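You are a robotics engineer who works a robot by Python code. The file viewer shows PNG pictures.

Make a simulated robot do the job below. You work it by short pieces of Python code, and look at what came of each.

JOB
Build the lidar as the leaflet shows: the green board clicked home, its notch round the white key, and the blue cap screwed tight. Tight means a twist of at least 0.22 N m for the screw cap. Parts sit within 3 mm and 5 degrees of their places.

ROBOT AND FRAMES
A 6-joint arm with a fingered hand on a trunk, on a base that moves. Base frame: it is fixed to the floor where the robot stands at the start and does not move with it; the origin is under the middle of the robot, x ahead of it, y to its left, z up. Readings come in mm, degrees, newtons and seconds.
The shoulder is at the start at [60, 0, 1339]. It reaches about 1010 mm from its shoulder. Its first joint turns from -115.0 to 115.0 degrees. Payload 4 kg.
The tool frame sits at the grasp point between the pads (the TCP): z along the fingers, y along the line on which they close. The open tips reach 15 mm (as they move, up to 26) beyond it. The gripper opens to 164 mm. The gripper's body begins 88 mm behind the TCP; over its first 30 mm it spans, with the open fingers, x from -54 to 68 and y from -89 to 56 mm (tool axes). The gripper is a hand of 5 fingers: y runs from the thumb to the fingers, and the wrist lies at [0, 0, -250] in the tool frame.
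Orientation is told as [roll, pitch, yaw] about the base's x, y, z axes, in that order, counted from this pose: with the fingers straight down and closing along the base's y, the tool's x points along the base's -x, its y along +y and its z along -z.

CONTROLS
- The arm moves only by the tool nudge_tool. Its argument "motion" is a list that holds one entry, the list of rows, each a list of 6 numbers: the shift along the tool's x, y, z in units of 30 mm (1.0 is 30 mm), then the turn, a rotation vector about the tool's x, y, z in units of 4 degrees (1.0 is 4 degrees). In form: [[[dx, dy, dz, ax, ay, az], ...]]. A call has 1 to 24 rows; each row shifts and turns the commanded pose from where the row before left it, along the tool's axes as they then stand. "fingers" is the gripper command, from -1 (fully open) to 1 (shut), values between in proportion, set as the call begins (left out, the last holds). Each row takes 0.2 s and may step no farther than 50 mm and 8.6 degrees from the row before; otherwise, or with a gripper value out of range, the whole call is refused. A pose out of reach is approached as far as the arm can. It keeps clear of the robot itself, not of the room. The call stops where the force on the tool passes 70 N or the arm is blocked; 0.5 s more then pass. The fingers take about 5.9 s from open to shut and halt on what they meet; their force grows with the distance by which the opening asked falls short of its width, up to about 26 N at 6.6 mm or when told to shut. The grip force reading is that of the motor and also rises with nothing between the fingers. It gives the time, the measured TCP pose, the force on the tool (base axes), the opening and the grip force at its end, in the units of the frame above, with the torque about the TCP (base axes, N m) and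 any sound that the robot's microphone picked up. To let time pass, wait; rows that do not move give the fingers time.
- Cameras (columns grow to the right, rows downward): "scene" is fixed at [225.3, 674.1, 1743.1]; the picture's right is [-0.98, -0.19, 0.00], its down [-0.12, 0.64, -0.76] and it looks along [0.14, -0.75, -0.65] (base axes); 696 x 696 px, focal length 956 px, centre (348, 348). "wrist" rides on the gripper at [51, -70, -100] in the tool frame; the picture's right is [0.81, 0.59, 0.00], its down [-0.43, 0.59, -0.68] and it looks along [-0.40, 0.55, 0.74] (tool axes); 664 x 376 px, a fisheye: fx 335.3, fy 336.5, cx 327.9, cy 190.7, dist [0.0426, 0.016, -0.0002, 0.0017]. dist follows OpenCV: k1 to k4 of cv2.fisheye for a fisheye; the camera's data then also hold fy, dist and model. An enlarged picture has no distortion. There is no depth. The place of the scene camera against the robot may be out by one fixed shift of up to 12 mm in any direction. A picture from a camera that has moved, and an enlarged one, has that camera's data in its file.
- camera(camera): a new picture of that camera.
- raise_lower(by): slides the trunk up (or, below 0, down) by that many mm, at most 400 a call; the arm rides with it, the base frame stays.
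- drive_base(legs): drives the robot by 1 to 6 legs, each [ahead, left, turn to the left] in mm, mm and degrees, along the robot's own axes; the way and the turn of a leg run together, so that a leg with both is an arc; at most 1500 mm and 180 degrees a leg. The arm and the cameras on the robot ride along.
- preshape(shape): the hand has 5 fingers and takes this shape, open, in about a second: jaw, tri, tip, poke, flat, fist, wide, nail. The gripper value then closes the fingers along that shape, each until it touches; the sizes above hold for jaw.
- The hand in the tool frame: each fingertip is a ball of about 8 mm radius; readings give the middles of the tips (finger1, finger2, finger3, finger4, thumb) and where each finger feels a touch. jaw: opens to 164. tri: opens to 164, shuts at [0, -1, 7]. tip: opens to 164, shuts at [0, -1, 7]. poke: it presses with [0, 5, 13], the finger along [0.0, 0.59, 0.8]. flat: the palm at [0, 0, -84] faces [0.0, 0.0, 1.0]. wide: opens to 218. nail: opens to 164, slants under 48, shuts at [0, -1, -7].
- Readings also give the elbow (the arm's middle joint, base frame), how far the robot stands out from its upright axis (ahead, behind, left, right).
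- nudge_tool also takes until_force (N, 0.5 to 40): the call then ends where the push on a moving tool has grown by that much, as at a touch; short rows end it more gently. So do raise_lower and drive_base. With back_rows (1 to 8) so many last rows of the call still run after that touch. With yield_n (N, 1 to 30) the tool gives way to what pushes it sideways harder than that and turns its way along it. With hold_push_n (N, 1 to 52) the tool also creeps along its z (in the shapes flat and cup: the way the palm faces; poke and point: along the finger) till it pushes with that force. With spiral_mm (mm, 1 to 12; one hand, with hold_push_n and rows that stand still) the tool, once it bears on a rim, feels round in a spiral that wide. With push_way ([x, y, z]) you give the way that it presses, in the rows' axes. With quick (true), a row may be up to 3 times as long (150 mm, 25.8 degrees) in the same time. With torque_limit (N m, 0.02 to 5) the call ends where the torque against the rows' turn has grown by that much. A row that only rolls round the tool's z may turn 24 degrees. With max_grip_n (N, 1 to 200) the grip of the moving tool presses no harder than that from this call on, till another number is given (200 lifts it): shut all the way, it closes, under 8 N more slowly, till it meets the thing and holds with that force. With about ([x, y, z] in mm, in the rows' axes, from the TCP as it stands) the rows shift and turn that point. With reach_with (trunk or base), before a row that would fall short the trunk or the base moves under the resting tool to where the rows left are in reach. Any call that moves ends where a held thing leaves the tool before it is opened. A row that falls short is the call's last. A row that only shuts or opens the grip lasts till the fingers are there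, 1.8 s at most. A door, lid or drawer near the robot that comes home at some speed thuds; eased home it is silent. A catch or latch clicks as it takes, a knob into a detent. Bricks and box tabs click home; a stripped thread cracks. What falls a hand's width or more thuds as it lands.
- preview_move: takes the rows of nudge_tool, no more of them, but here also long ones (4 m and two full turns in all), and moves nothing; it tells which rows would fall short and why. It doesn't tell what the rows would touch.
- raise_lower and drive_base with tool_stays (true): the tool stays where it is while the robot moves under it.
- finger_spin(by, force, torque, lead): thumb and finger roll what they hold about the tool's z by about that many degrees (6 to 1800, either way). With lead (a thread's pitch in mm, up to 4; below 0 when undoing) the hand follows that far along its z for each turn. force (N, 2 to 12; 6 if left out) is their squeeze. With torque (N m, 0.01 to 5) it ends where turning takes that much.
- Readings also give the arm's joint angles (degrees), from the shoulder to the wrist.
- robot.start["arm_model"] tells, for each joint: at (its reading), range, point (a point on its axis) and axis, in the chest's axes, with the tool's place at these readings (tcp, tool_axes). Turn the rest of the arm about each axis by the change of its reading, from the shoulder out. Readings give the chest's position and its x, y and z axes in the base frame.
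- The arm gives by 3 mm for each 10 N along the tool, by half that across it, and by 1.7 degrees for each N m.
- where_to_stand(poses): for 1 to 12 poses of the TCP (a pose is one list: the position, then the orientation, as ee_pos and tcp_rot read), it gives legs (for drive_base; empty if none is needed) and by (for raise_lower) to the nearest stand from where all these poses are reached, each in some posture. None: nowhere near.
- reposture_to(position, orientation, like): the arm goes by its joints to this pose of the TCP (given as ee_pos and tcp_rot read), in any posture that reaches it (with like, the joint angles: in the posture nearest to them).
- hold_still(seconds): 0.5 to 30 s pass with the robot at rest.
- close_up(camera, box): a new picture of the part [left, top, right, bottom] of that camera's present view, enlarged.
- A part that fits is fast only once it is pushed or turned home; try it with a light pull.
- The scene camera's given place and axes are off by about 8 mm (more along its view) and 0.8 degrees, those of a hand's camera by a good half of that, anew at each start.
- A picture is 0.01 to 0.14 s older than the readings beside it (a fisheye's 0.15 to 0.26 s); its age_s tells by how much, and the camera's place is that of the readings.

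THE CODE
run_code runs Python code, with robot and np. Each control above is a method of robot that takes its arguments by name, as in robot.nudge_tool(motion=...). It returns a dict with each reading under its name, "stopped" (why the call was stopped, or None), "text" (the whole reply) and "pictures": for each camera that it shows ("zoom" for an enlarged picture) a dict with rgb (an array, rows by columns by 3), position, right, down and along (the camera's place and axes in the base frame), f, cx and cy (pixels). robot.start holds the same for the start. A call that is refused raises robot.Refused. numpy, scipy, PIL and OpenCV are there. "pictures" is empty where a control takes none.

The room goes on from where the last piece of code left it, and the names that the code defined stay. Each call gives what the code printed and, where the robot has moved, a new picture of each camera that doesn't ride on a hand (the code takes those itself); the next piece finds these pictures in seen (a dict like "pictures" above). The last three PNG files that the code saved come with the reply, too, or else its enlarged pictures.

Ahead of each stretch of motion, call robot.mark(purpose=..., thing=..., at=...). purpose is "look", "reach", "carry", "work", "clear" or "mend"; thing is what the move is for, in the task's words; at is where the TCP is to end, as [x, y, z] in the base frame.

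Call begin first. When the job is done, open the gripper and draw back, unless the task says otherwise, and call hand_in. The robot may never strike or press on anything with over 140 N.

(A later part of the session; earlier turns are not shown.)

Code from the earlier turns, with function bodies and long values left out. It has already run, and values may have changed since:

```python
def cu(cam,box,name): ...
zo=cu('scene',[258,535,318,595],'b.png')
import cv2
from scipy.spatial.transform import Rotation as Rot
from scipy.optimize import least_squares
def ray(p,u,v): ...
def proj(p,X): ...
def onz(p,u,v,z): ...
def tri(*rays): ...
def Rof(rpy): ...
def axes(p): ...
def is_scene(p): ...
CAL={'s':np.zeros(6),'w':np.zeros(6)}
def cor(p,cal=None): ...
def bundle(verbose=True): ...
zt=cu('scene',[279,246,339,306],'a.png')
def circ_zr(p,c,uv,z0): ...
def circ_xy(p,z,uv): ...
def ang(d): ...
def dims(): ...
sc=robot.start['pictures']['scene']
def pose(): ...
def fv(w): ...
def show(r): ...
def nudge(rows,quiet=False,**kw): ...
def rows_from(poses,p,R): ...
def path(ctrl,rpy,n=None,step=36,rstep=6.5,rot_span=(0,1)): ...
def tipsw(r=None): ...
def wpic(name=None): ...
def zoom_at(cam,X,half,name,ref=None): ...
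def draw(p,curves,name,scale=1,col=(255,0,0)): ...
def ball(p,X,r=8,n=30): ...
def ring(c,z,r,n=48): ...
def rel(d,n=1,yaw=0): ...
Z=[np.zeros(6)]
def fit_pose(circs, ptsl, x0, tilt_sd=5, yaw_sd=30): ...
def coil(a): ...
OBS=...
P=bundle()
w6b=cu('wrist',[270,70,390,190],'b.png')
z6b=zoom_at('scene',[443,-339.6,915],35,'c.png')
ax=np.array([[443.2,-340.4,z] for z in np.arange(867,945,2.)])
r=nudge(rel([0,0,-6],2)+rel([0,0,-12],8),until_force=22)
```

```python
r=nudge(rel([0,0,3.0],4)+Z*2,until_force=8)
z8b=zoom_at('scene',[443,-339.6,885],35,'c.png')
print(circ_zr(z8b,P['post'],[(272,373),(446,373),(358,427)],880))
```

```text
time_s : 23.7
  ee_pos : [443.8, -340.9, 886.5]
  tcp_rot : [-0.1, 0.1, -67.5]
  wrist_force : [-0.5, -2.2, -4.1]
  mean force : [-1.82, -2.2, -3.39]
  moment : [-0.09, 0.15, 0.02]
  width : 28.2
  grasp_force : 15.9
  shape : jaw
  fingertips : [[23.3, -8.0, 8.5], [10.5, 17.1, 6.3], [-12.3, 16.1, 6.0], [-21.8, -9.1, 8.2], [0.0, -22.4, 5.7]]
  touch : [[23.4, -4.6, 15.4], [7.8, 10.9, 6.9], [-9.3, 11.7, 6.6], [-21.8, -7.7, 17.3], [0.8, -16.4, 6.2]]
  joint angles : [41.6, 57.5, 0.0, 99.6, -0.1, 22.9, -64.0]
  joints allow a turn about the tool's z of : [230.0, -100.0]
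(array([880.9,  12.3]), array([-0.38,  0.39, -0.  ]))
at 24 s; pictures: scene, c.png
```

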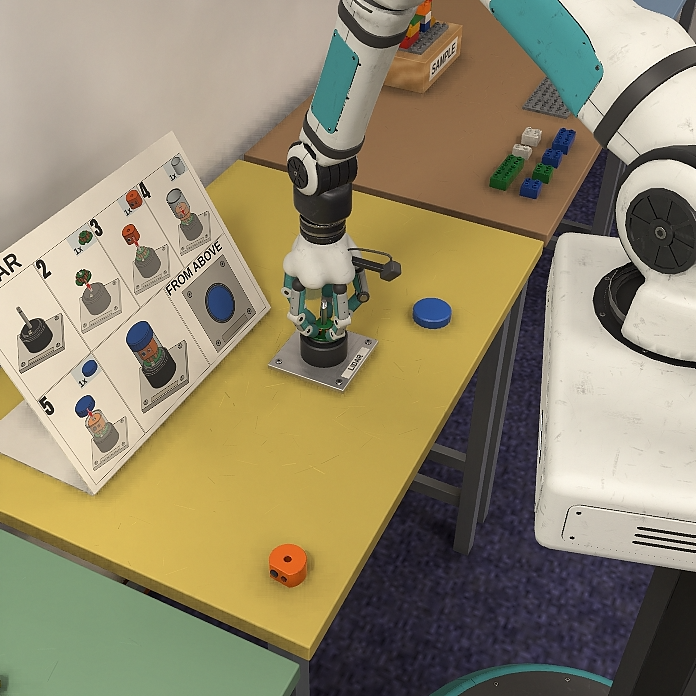

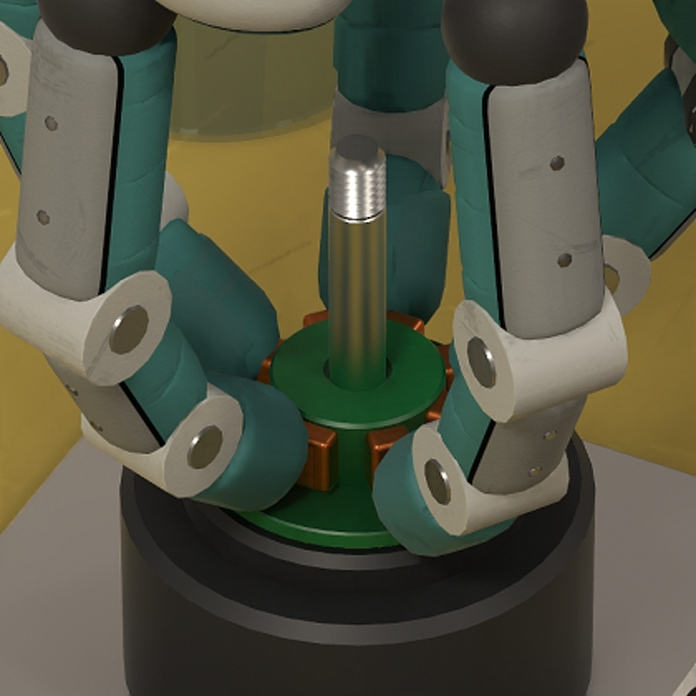

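```python
robot.mark(purpose='clear',thing='green board',at=[443.5,-338,948])
r=nudge(rel([0,0,-0.6],2)+rel([0,0,6])+rel([0,0,32],2)+rel([0,3,22]),fingers=fv(64),quiet=True);print(r['ee_pos'],r['width'],r['stopped'],r.get('heard'))
zo2=cu('scene',[258,535,318,595],'a.png')
print('head moved?',np.abs(cv2.GaussianBlur(zo2['rgb'],(0,0),2).astype(float)-cv2.GaussianBlur(zo['rgb'],(0,0),2)).max())
h=P['head']
robot.mark(purpose='reach',thing='orange head',at=[h[0],h[1],841.5])
rows=path([[435,-250,975],[h[0],h[1],960],[h[0],h[1],890]],[0,0,-165.8])
print(len(rows),robot.preview_move(motion=[[list(map(float,x)) for x in rows]])['text'])
r=nudge(rows)
w9=wpic()
w9h=zoom_at('wrist',h-[0,0,8],70,'b.png',w9)
z9=zoom_at('scene',[443,-339.6,885],35,'c.png')
zo2=cu('scene',[258,535,318,595],'a.png')
print(proj(cor(w9h),h))
```

```text
[442.5, -337.1, 947.9] 63.8 None None
head moved? 5.0
19 every row is in reach
fingertips at the last pose, as now bent (base frame): [[440.0, 57.0, 884.0], [437.0, 11.0, 884.0], [392.0, -1.0, 885.0], [366.0, 39.0, 884.0], [396.0, 75.0, 885.0]]
  time_s : 32.0
  ee_pos : [406.5, 35.4, 891.6]
  tcp_rot : [0.0, 0.1, -165.8]
  wrist_force : [-0.5, -0.6, -0.5]
  moment : [0.0, -0.03, 0.02]
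  width : 63.6
  grasp_force : 0.1
  shape : jaw
  fingertips : [[38.2, -11.9, 7.1], [23.1, 31.8, 7.4], [-23.1, 32.3, 6.0], [-37.2, -13.1, 6.9], [-0.1, -39.7, 6.2]]
  joint angles : [-5.5, 48.2, 0.0, 129.2, 4.1, 2.4, 77.1]
  joints allow a turn about the tool's z of : [110.0, -260.0]
[[334.13 388.6 ]]
at 32 s; pictures: scene, b.png, c.png, a.png
```

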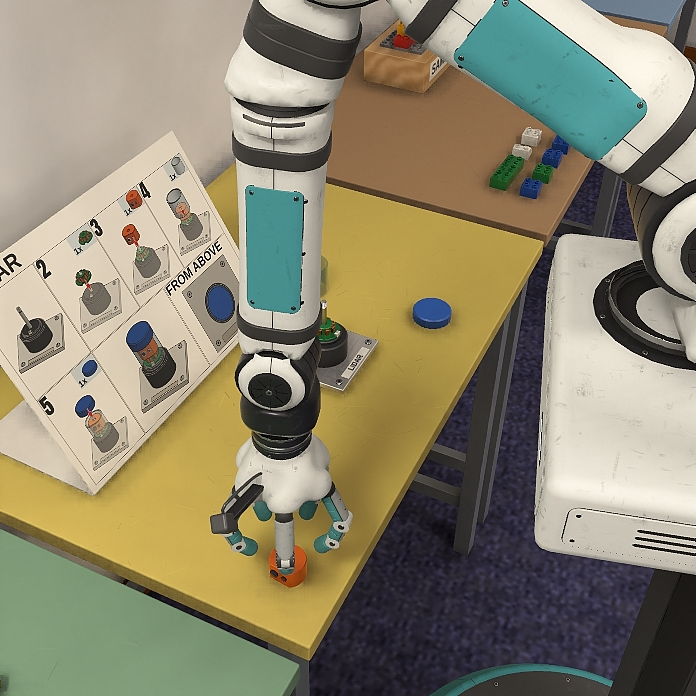

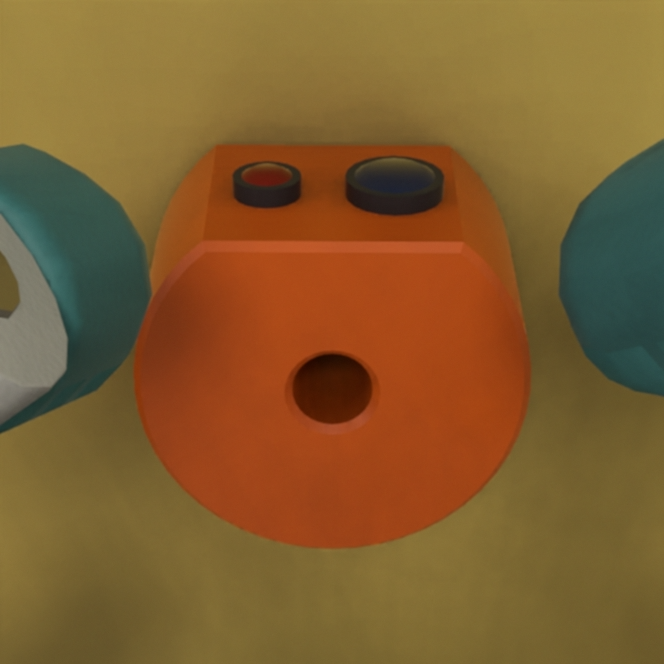

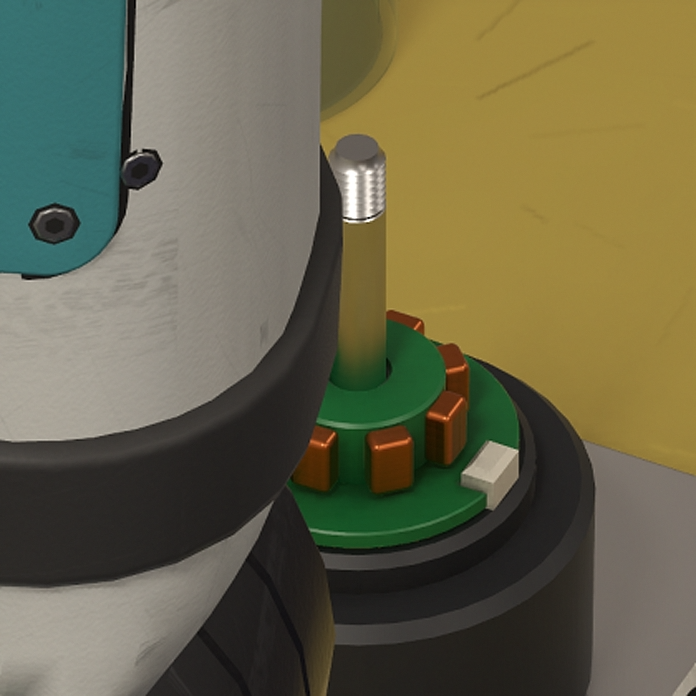

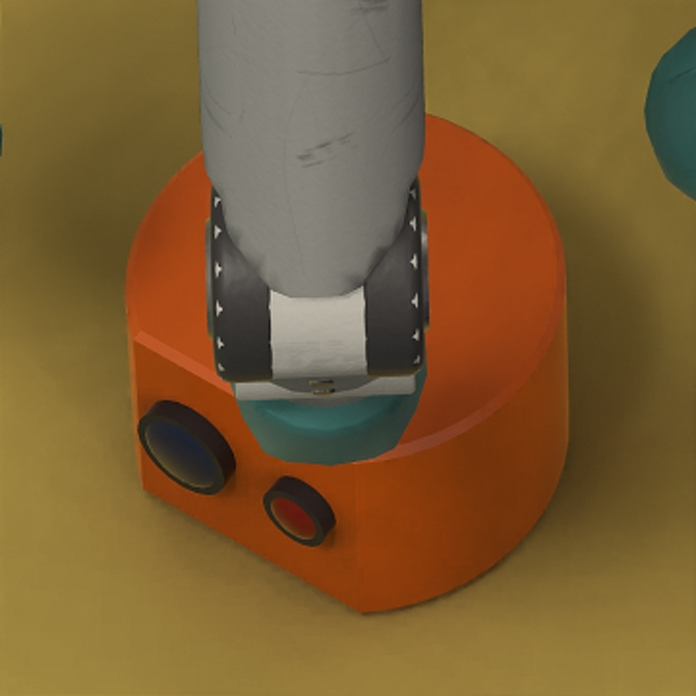

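```python
OBS+=[('head',w9h,332.5,392.5,1.5)]
P=bundle(False);h=P['head'];print(h,P['post'],CAL)
r=nudge(path([[h[0],h[1],841.5]],None,n=4),fingers=fv(56))
w9h=zoom_at('wrist',h-[0,0,8],95,'b.png')
zo2=zoom_at('scene',h,45,'a.png')
print(proj(cor(w9h),h))
```

```text
[405.97  35.59 846.06] [ 443.09 -340.12  921.15] {'s': array([-1.4 ,  1.05,  4.58, -0.64,  0.57, -0.5 ]), 'w': array([-0.16, -1.86,  6.11,  0.04, -0.15, -0.02])}
  time_s : 33.4
  ee_pos : [405.7, 36.9, 842.1]
  tcp_rot : [0.1, -0.1, -165.7]
  wrist_force : [-0.3, 0.3, 0.7]
  moment : [0.0, 0.02, 0.03]
  width : 55.9
  grasp_force : 0.0
  shape : jaw
  fingertips : [[34.4, -11.8, 7.2], [21.5, 28.4, 6.5], [-21.2, 29.0, 7.1], [-34.0, -11.9, 6.2], [0.0, -36.8, 6.6]]
  joint angles : [-6.0, 57.0, 0.0, 124.4, 4.1, -1.4, 77.6]
  joints allow a turn about the tool's z of : [110.0, -310.0]
[[334.88 383.92]]
at 33 s; pictures: scene, b.png, a.png
```

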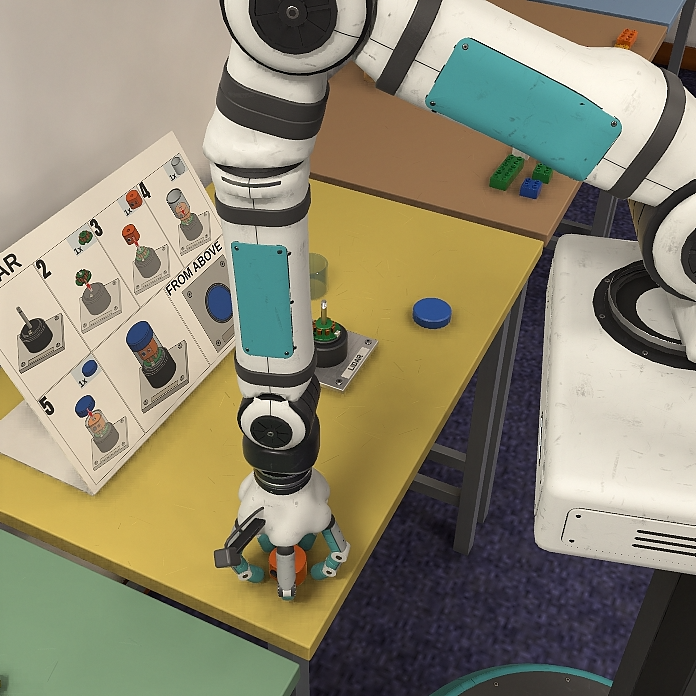

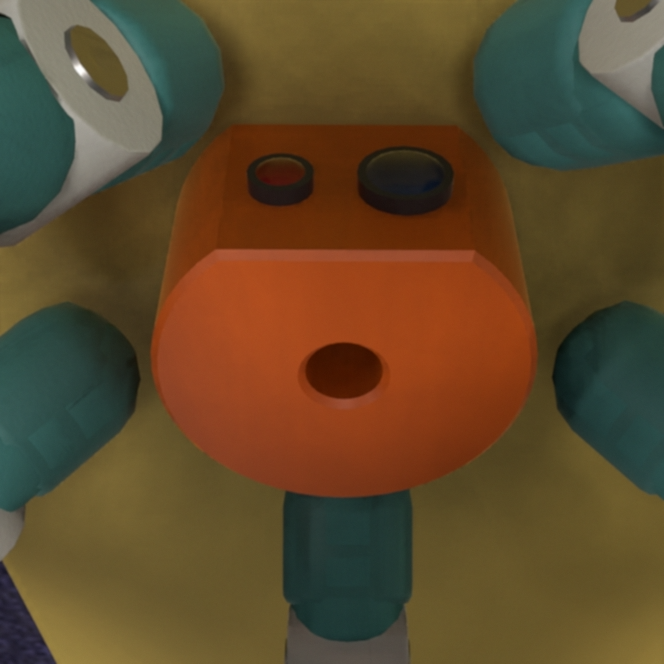

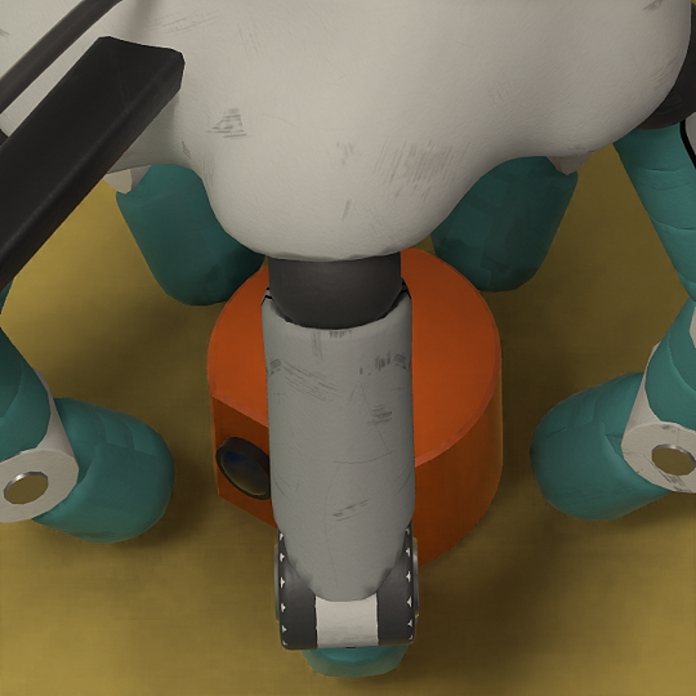

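```python
r=nudge(Z,fingers=1,max_grip_n=14)
print(np.linalg.norm(np.array(r['fingertips'])[:,:2],axis=1))
w10=zoom_at('wrist',h-[0,0,8],95,'a.png')
if 36<r['width']<46 and r['grasp_force']>8:
    robot.mark(purpose='carry',thing='orange head',at=[443.2,-340.3,902])
    r=nudge(path([[h[0],h[1],940],[420,-100,985],[443.2,-339.6,990],[443.2,-339.6,953]],[0,0,-69]))
    w11=cu('wrist',[205,0,455,250],'b.png')
    z11=zoom_at('scene',[443,-339.6,915],45,'c.png')
```

```text
time_s : 35.0
  ee_pos : [405.7, 36.8, 842.1]
  tcp_rot : [0.1, -0.1, -165.7]
  wrist_force : [0.3, -0.3, -0.1]
  mean force : [0.13, 0.0, 0.24]
  moment : [0.03, 0.0, 0.02]
  width : 39.3
  grasp_force : 14.1
  shape : jaw
  fingertips : [[23.6, -7.4, 5.2], [15.7, 20.6, 6.0], [-16.0, 20.9, 6.2], [-26.2, -8.6, 6.3], [-0.4, -27.4, 5.8]]
  touch : [[19.3, -5.9, 6.8], [10.8, 16.2, 7.5], [-12.8, 17.6, 6.1], [-21.1, -6.4, 5.9], [-0.8, -22.2, 6.5]]
  joint angles : [-6.0, 57.0, 0.0, 124.4, 4.1, -1.4, 77.6]
  joints allow a turn about the tool's z of : [150.0, -300.0]
[24.73 25.9  26.32 27.58 27.4 ]
  time_s : 40.0
  ee_pos : [442.2, -339.5, 954.7]
  tcp_rot : [0.0, -0.2, -68.9]
  wrist_force : [1.2, -0.7, 0.3]
  moment : [0.0, -0.02, 0.02]
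  width : 39.3
  grasp_force : 13.6
  shape : jaw
  fingertips : [[23.6, -7.4, 5.2], [15.7, 20.6, 6.0], [-16.0, 20.9, 6.2], [-26.2, -8.6, 6.3], [-0.4, -27.4, 5.8]]
  touch : [[19.2, -6.0, 6.3], [10.9, 17.0, 6.8], [-14.2, 16.8, 5.7], [-20.3, -7.4, 6.4], [-1.1, -21.9, 5.7]]
  joint angles : [41.5, 47.9, 0.0, 104.6, -0.3, 27.2, -62.2]
  joints allow a turn about the tool's z of : [230.0, -110.0]
at 40 s; pictures: scene, a.png, b.png, c.png
```

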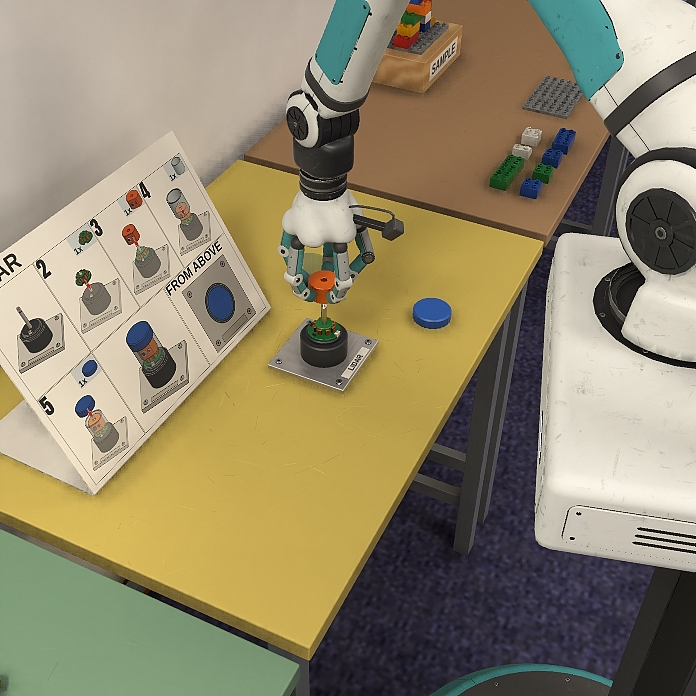

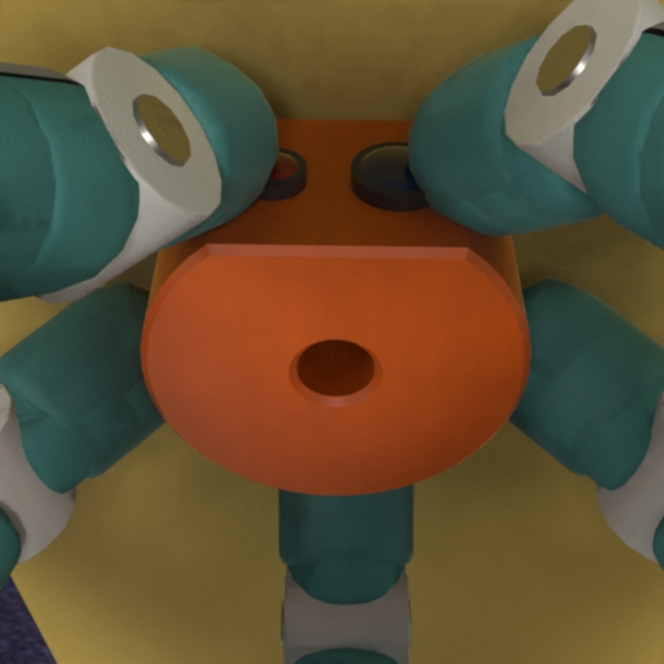

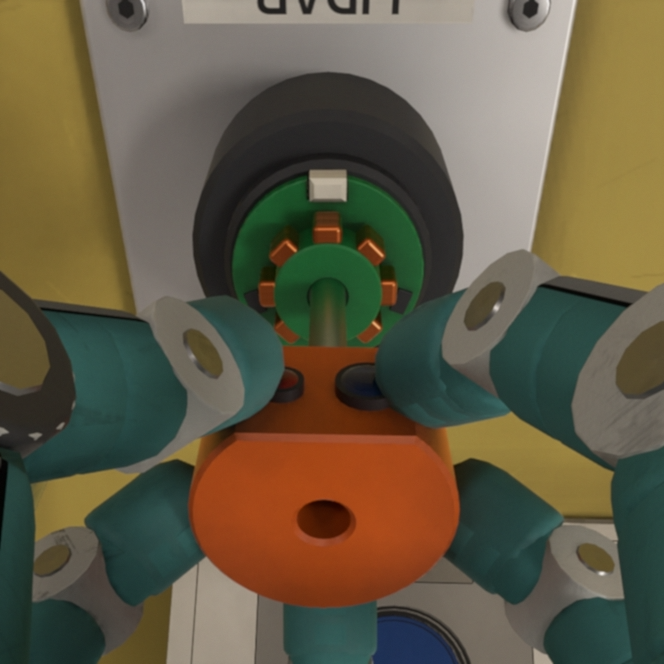

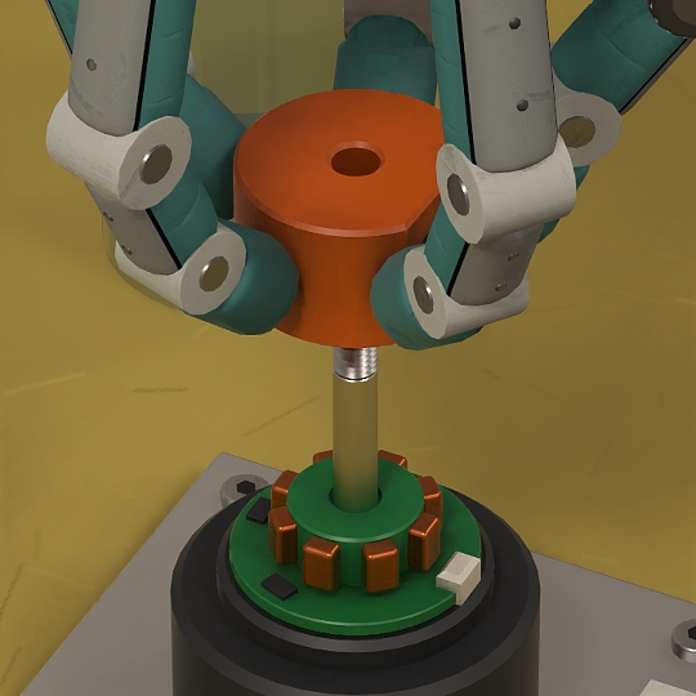

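```python
def relock(p,obs):
    q=cor(p)
    def mk(x):
        d=dict(q);d['position']=q['position']+x[:3];M=Rot.from_rotvec(np.radians(x[3:])).as_matrix()
        for k in('right','down','along'): d[k]=M@q[k]
        return d
    so=least_squares(lambda x:np.concatenate([x[:3]/0.7,x[3:]/0.12]+[(proj(mk(x),X)[0]-uv)/1.0 for X,uv in obs]),np.zeros(6))
    print('relock',so.x,np.abs(so.fun).max());return mk(so.x)
AX=(P['post']+P['foot'])[:2]/2
hub=np.array([*AX,P['foot'][2]+13.4])
q=relock(w11,[(P['A'],(125.5,9)),(P['B'],(531,8)),(P['key'],(327.5,190.5)),(hub,(327.5,296.5))])
X,e=tri(ray(q,323.5,522.5),ray(cor(z11),356.5,158.5));print('hole top',X,e,'axis',AX)
print('hub',tri(ray(q,327.5,296.5),ray(cor(z11),355.5,495)))
a=onz(q,236,441,X[2]);c=onz(q,415,443,X[2]);print('flat',ang(a-c)-90)
print('bottom flat mid',onz(q,331,347,X[2]-25))
```

```text
relock [ 0.32 -1.55 -2.   -0.08 -0.05 -0.09] 2.854299154722361
hole top [ 442.47 -340.15  958.07] [np.float64(0.047075143599855665), np.float64(0.047075143599913154)] axis [ 443.06 -340.29]
hub (array([ 442.91, -340.13,  881.59]), [np.float64(0.03663117743976966), np.float64(0.036631177439756045)])
flat -195.66077675817922
bottom flat mid [ 426.72 -334.81  933.07]
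at 40 s; pictures: none, as the robot has not moved
```

```python
r=nudge(rel([0.4,0.3,-9],2,yaw=0.7)+rel([0,0,-8],3)+rel([0,0,-30],6)+rel([0,0,-10],5),until_force=5)
w12=cu('wrist',[230,40,430,240],'b.png')
z12=zoom_at('scene',[443,-339.6,895],40,'c.png')
```

```text
stopped : stopped in row 15: the force on the tool changed by as much as was asked; the commanded pose now lies on the row's line, as far along as the tool got
  time_s : 43.5
  ee_pos : [443.8, -339.6, 902.0]
  tcp_rot : [-0.1, -0.1, -68.6]
  wrist_force : [-0.1, -0.1, 0.1]
  moment : [-0.03, -0.04, 0.02]
  width : 39.8
  grasp_force : 14.5
  shape : jaw
  fingertips : [[23.6, -7.4, 5.2], [15.7, 20.6, 6.0], [-16.0, 20.9, 6.2], [-26.2, -8.6, 6.3], [-0.4, -27.4, 5.8]]
  touch : [[19.3, -7.2, 5.8], [11.2, 16.7, 5.9], [-12.6, 17.1, 5.7], [-21.3, -6.6, 5.8], [-0.6, -21.8, 5.2]]
  joint angles : [41.5, 55.1, 0.0, 101.2, -0.4, 23.6, -62.5]
  joints allow a turn about the tool's z of : [230.0, -110.0]
  stopped in row 15 : the force on the tool changed by as much as was asked; the commanded pose now lies on the row's line, as far along as the tool got
at 43 s; pictures: scene, b.png, c.png
```

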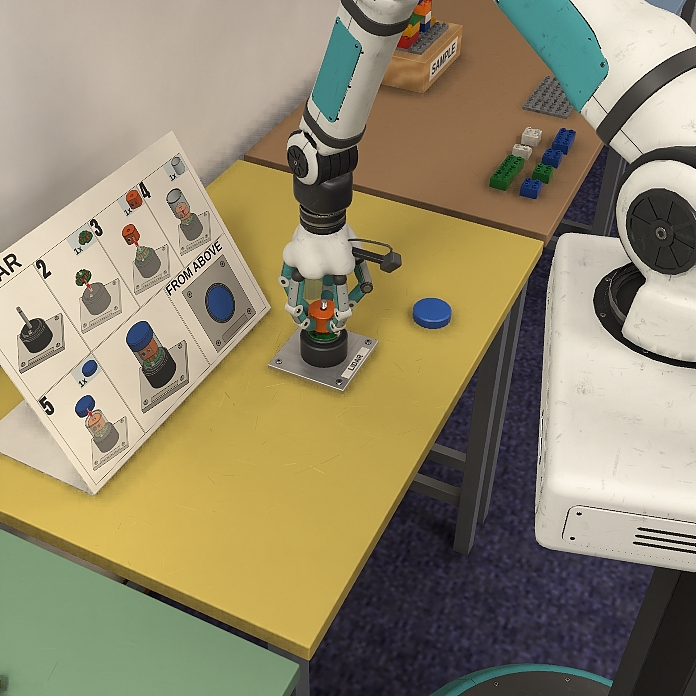

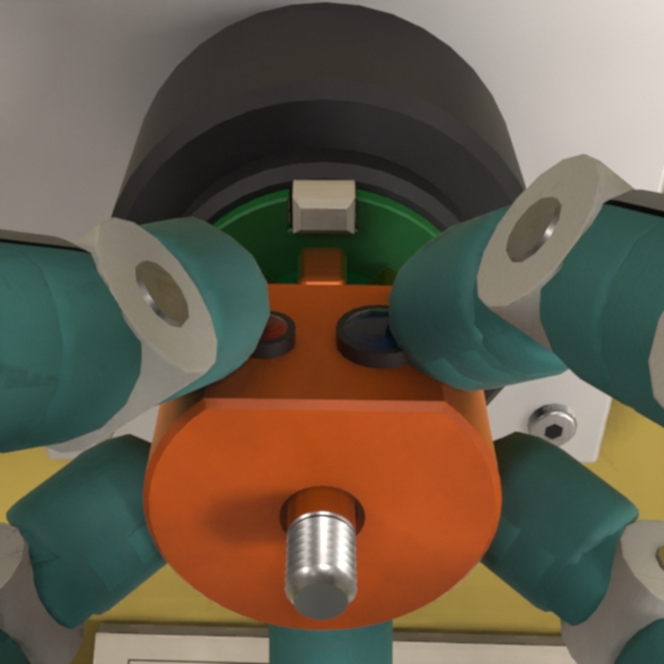

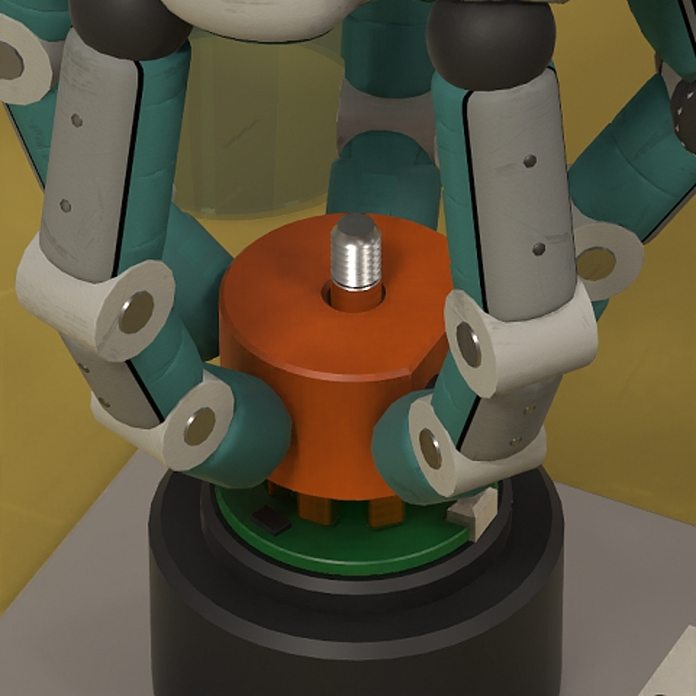

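```python
print('head top',circ_zr(z12,P['post'],[(219,298),(350,382),(270,365),(410,376)],905))
TZ=820.4
t=circ_xy(zt,TZ,[(141,505),(571,500),(356,630),(356,372)]);print('tube',t)
print(circ_zr(zt,t[0],[(134,205),(571,205),(352,78),(352,336)],870))
c0=onz(cor(sc),271,309,TZ);c1=onz(cor(sc),95,494,TZ);e=(c1-c0)/np.linalg.norm(c1-c0)
o_,d_=ray(cor(sc),172,131);top=o_+d_*((c0-o_)@e)/(d_@e);print(c0,c1,top)
for zz in (20,40,60,90,120): 
    X=c0+(top-c0)*zz/(top[2]-TZ);print(zz,np.linalg.norm(X[:2]-t[0][:2]),ang(X[:2]-t[0][:2]),'from axis',abs(np.cross(e,X-[*AX,X[2]])[2]))
tube=t[0][:2]
```

```text
head top (array([906.61,  21.65]), array([-0.03, -0.21,  0.1 ,  0.14]))
tube (array([ 497.39, -489.49,   28.81]), array([ 0.27,  0.27, -0.28, -0.26]))
(array([869.48,  28.89]), array([-0.16,  0.21, -0.02, -0.03]))
[ 544.48 -428.7   820.4 ] [667.53 -30.48 820.4 ] [ 687.99 -473.04 1082.39]
20 81.64067056177463 44.679188842595586 from axis 134.47459922485416
40 87.63542266655422 38.05447085382968 from axis 145.94100740667167
60 94.64508732786447 32.343272851399384 from axis 157.40741558848924
90 106.61765738633329 25.29560683844859 from axis 174.60702786121567
120 119.86913907451 19.736283291317765 from axis 191.80664013394193
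at 43 s; pictures: none, as the robot has not moved
```

```python
robot.mark(purpose='clear',thing='orange head',at=[443.8,-341,948])
r=nudge(rel([0,0,0.4],2)+rel([0,0,5])+rel([0,0,18])+rel([0,-2,23]),fingers=fv(76),quiet=True);print(r['ee_pos'],r['width'],r['stopped'],r.get('heard'))
robot.mark(purpose='reach',thing='clear tube',at=[tube[0],tube[1],863.5])
rows=path([[455,-400,965],[tube[0]-3,tube[1],965],[tube[0],tube[1],905]],[0,0,-52],n=8)
print(len(rows),robot.preview_move(motion=[[list(map(float,x)) for x in rows]])['text'])
r=nudge(rows)
w13=wpic()
w13t=zoom_at('wrist',[*tube,850],110,'b.png',w13)
draw(w13t,[ring(tube,869.5,28.85),ring(tube,TZ,28.85)],'b.png')
z13=zoom_at('scene',[470,-420,870],70,'c.png')
draw(z13,[ring(tube,869.5,28.85),ring(tube,TZ,28.85)],'c.png')
```

```text
[442.4, -342.1, 949.3] 75.8 None None
8 every row is in reach
fingertips at the last pose, as now bent (base frame): [[461.0, -463.0, 898.0], [511.0, -444.0, 898.0], [545.0, -487.0, 899.0], [514.0, -532.0, 898.0], [463.0, -517.0, 897.0]]
  time_s : 48.2
  ee_pos : [499.6, -491.2, 904.8]
  tcp_rot : [0.0, 0.0, -51.9]
  wrist_force : [0.4, -0.7, 0.8]
  moment : [0.03, 0.03, -0.01]
  width : 75.8
  grasp_force : 0.0
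  shape : jaw
  fingertips : [[44.6, -14.5, 6.2], [26.8, 36.4, 6.8], [-27.4, 37.5, 6.1], [-44.5, -14.9, 6.5], [-0.5, -45.3, 7.1]]
  joint angles : [48.2, 70.7, 0.0, 64.9, 0.0, 44.3, -86.3]
  joints allow a turn about the tool's z of : [260.0, -80.0]
at 48 s; pictures: scene, b.png, c.png
```

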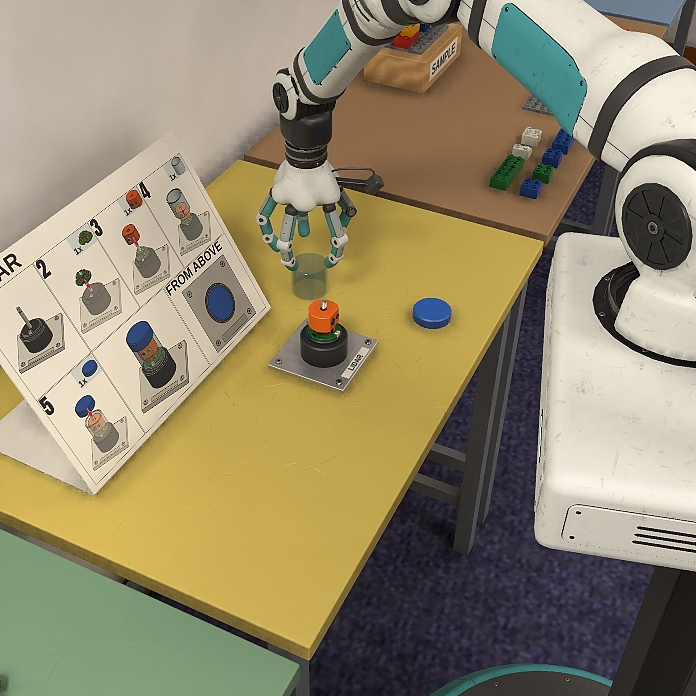

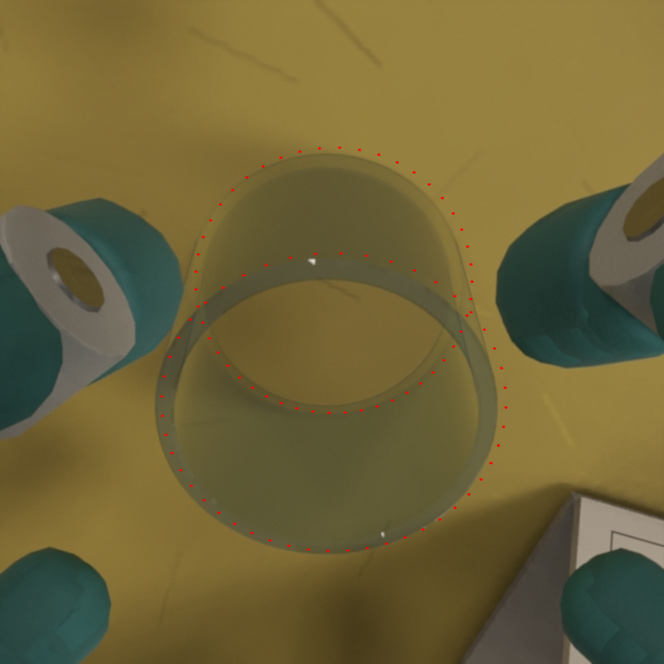

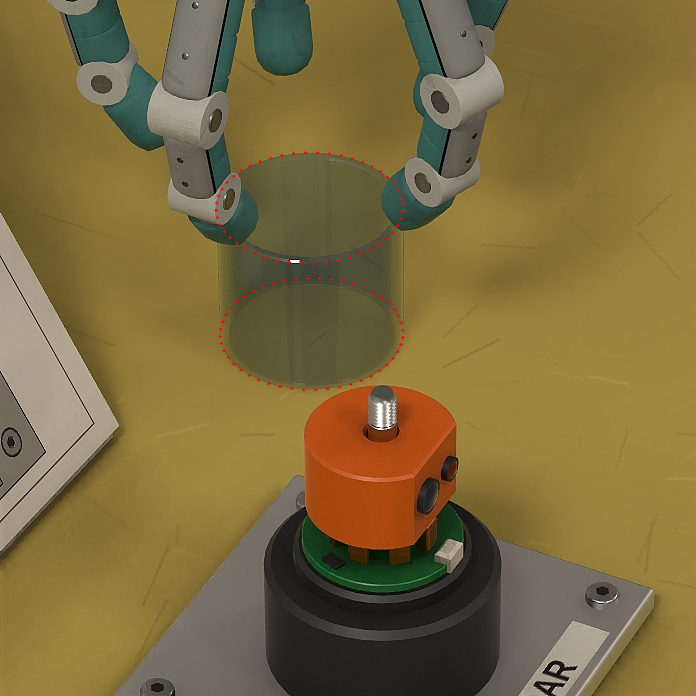

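```python
c,_=circ_xy(w13t,869.2,[(155,410),(498,410),(327,257),(327,554)]);print(c)
r=nudge(path([[c[0],c[1],863.5]],None,n=4),fingers=fv(70))
w14=zoom_at('wrist',[*tube,855],130,'b.png')
z14=zoom_at('scene',[*tube,870],50,'c.png')
```

```text
[ 498.3  -490.68   28.95]
  time_s : 49.4
  ee_pos : [497.8, -490.7, 862.3]
  tcp_rot : [0.0, 0.0, -51.9]
  wrist_force : [0.2, 0.1, -0.2]
  moment : [0.0, -0.04, 0.03]
  width : 69.5
  grasp_force : 0.0
  shape : jaw
  fingertips : [[40.1, -13.5, 6.5], [24.6, 33.9, 8.0], [-25.1, 34.9, 6.9], [-40.5, -13.4, 7.0], [0.4, -42.4, 6.5]]
  joint angles : [48.2, 76.1, 0.0, 61.1, 0.0, 42.7, -86.3]
  joints allow a turn about the tool's z of : [260.0, -80.0]
at 49 s; pictures: scene, b.png, c.png
```

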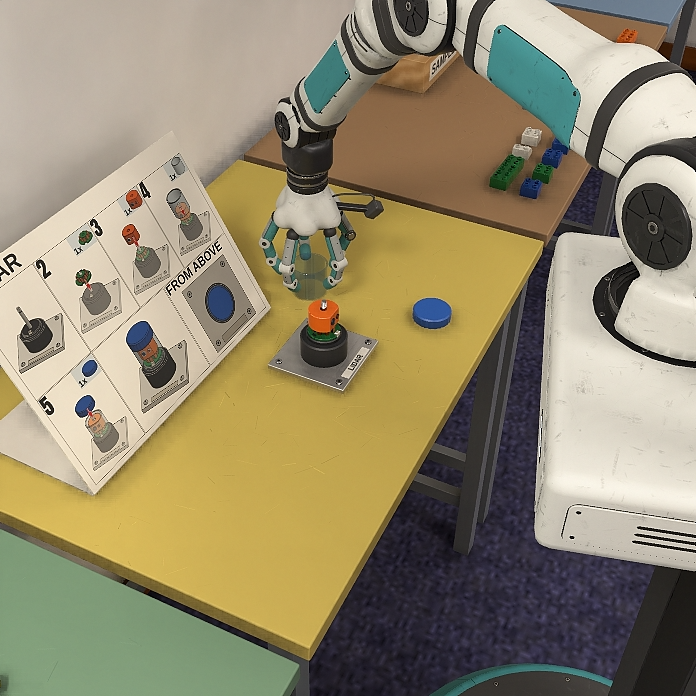

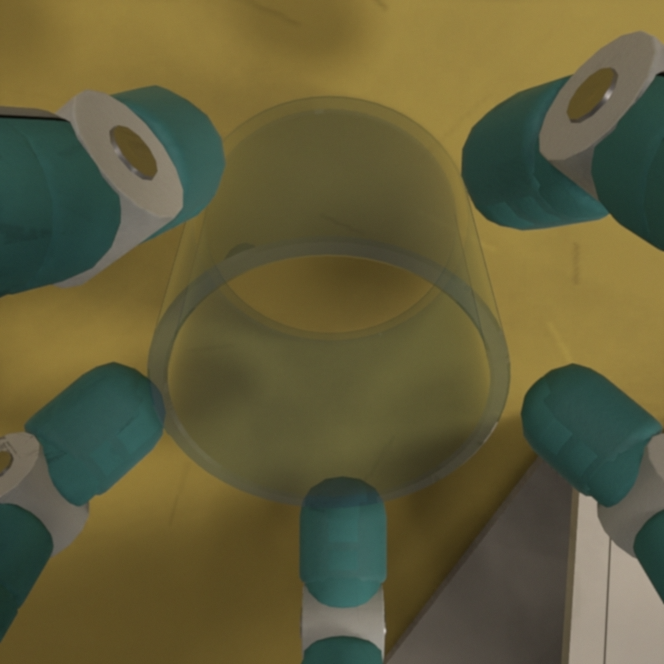

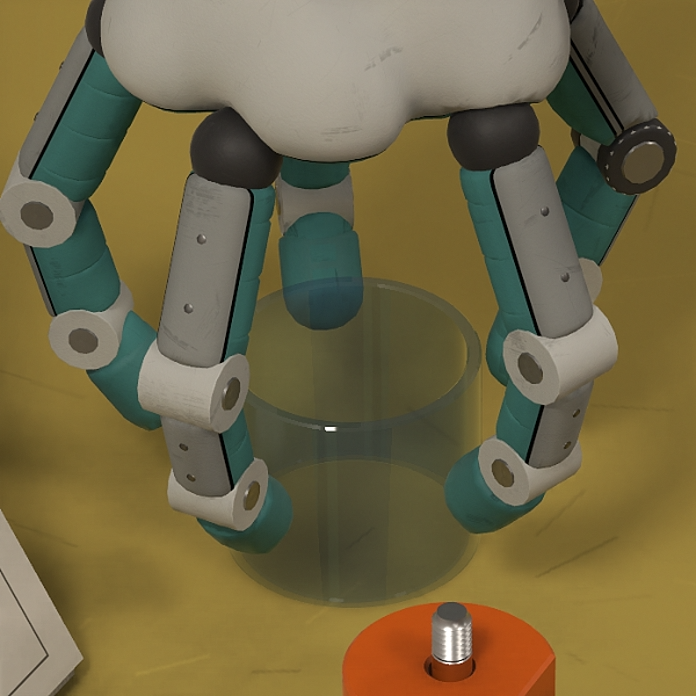

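```python
r=nudge(rel([0,-1.8,0])+Z*4,fingers=1,max_grip_n=12)
print(np.linalg.norm(np.array(r['fingertips'])[:,:2],axis=1))
if 50<r['width']<60 and r['grasp_force']>7:
    robot.mark(purpose='carry',thing='clear tube',at=[443.2,-340.3,903])
    p,R=pose()
    r=nudge(path([[p[0],p[1],975],[480,-440,1000],[443.5,-340,1005],[443.5,-340,968]],[0,0,-52],step=30))
    w15=cu('wrist',[190,0,470,280],'b.png')
    z15=zoom_at('scene',[443,-339.6,920],58,'c.png')
```

```text
time_s : 50.8
  ee_pos : [497.6, -491.0, 863.2]
  tcp_rot : [0.0, 0.0, -51.9]
  wrist_force : [0.5, 0.0, 0.1]
  mean force : [0.07, -0.32, 0.05]
  moment : [0.01, -0.01, -0.02]
  width : 53.2
  grasp_force : 11.8
  shape : jaw
  fingertips : [[31.9, -11.6, 6.9], [19.2, 27.5, 6.0], [-19.4, 28.2, 6.3], [-32.4, -9.9, 6.9], [-0.1, -34.0, 6.3]]
  touch : [[26.9, -8.9, 7.4], [16.9, 22.7, 6.1], [-16.7, 24.3, 6.1], [-27.9, -7.4, 6.6], [-1.6, -28.9, 5.4]]
  joint angles : [48.2, 76.3, 0.0, 60.8, 0.0, 42.9, -86.3]
  joints allow a turn about the tool's z of : [260.0, -80.0]
[33.94 33.54 34.23 33.88 34.  ]
  time_s : 53.5
  ee_pos : [444.1, -338.5, 967.2]
  tcp_rot : [-0.1, -0.1, -51.9]
  wrist_force : [-0.1, -0.3, -0.5]
  moment : [-0.01, 0.04, 0.04]
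  width : 53.3
  grasp_force : 12.5
  shape : jaw
  fingertips : [[31.9, -11.6, 6.9], [19.2, 27.5, 6.0], [-19.4, 28.2, 6.3], [-32.4, -9.9, 6.9], [-0.1, -34.0, 6.3]]
  touch : [[27.1, -9.1, 7.0], [16.5, 22.1, 5.8], [-16.8, 23.4, 6.1], [-27.7, -7.5, 6.3], [-1.3, -29.6, 6.2]]
  joint angles : [41.4, 46.2, 0.0, 105.1, -0.1, 28.7, -79.4]
  joints allow a turn about the tool's z of : [250.0, -90.0]
at 53 s; pictures: scene, b.png, c.png
```

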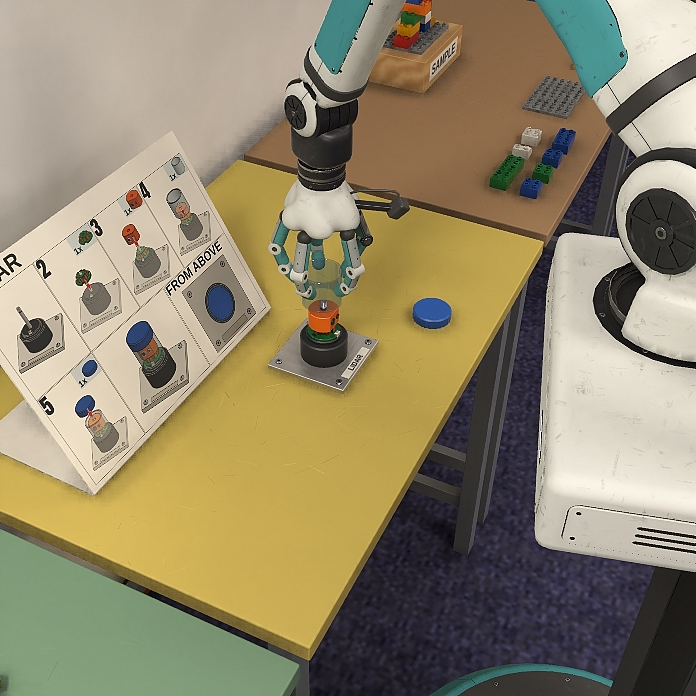

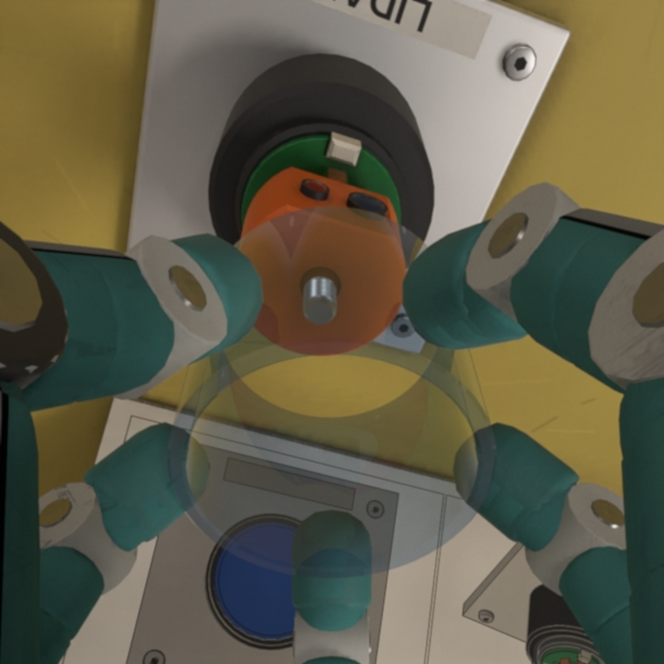

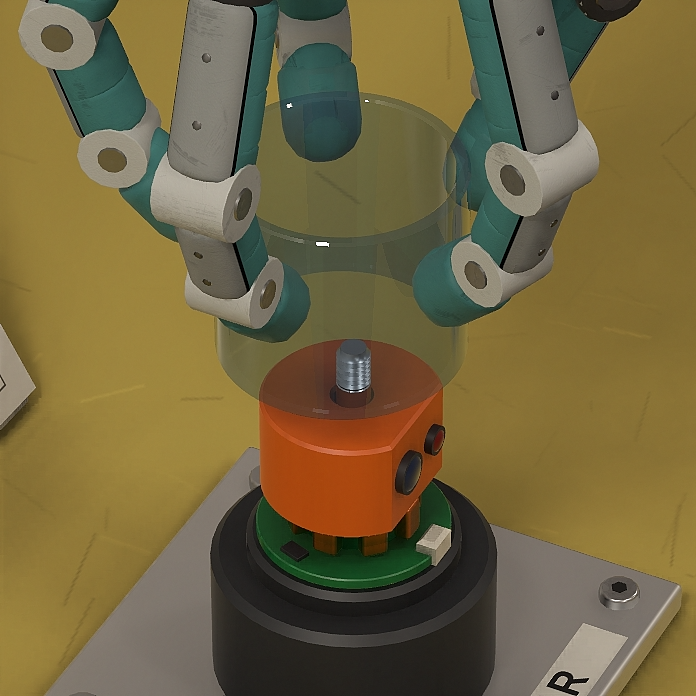

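```python
r=nudge(rel([-2.0,-2.5,-10],2)+rel([0,0,-38],7),until_force=4)
w16=cu('wrist',[190,0,470,280],'b.png')
z16=zoom_at('scene',[443,-339.6,890],42,'c.png')
```

```text
time_s : 55.8
  ee_pos : [441.1, -342.6, 920.0]
  tcp_rot : [0.0, 0.0, -51.9]
  wrist_force : [-0.3, 0.2, -0.3]
  moment : [0.0, 0.0, -0.01]
  width : 53.2
  grasp_force : 12.4
  shape : jaw
  fingertips : [[32.0, -11.8, 6.6], [19.2, 27.5, 6.0], [-19.4, 28.2, 6.3], [-32.8, -10.8, 6.3], [-0.1, -34.0, 6.3]]
  touch : [[27.1, -8.6, 5.6], [17.8, 22.8, 6.0], [-16.5, 24.6, 5.6], [-28.5, -8.5, 6.5], [-0.8, -28.4, 5.7]]
  joint angles : [41.9, 52.8, 0.0, 102.1, 0.0, 25.1, -80.0]
  joints allow a turn about the tool's z of : [250.0, -90.0]
at 56 s; pictures: scene, b.png, c.png
```

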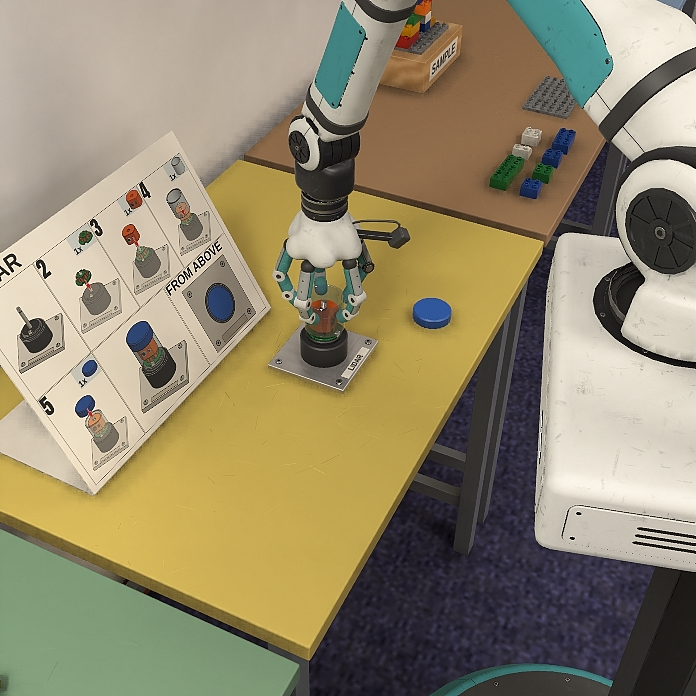

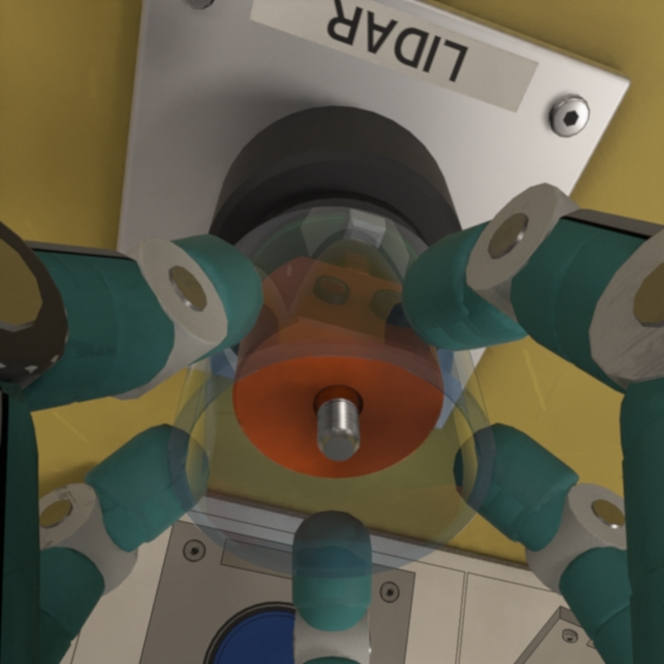

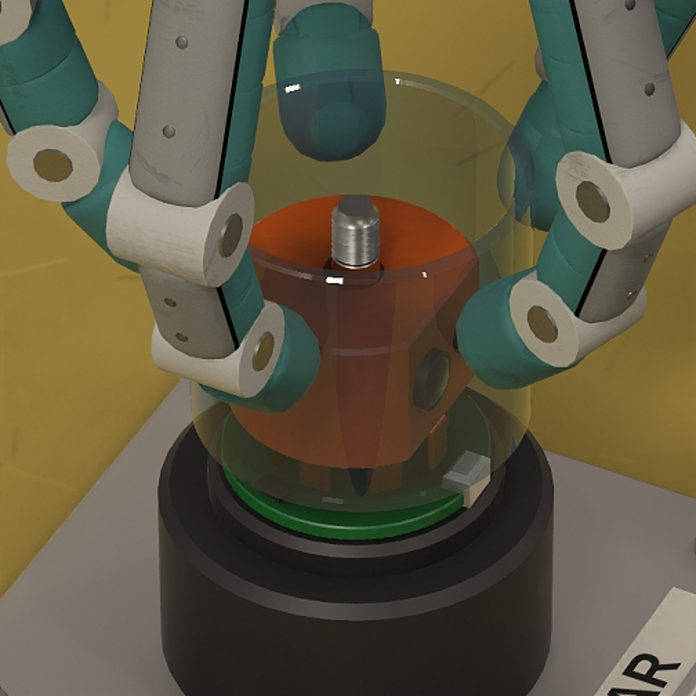

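```python
r=nudge(rel([0.6,0.7,-5],2)+rel([0,0,-17],9),until_force=8)
w17=cu('wrist',[190,0,470,280],'b.png')
z17=zoom_at('scene',[443,-339.6,890],42,'c.png')
```

```text
stopped : stopped in row 11: the force on the tool changed by as much as was asked; the commanded pose now lies on the row's line, as far along as the tool got
  time_s : 58.5
  ee_pos : [441.7, -340.5, 905.3]
  tcp_rot : [-0.1, -0.1, -51.9]
  wrist_force : [1.5, 1.2, 1.1]
  moment : [-0.05, -0.02, 0.03]
  width : 53.7
  grasp_force : 11.8
  shape : jaw
  fingertips : [[32.4, -10.8, 5.7], [19.2, 27.5, 6.0], [-19.4, 28.2, 6.3], [-32.3, -12.0, 5.9], [-0.1, -34.0, 6.3]]
  touch : [[26.3, -9.5, 5.1], [17.1, 23.9, 5.8], [-17.5, 24.2, 6.0], [-27.7, -7.9, 5.4], [-2.0, -29.4, 5.9]]
  joint angles : [41.7, 54.9, 0.0, 101.2, -0.2, 23.8, -79.6]
  joints allow a turn about the tool's z of : [250.0, -90.0]
  stopped in row 11 : the force on the tool changed by as much as was asked; the commanded pose now lies on the row's line, as far along as the tool got
at 59 s; pictures: scene, b.png, c.png
```

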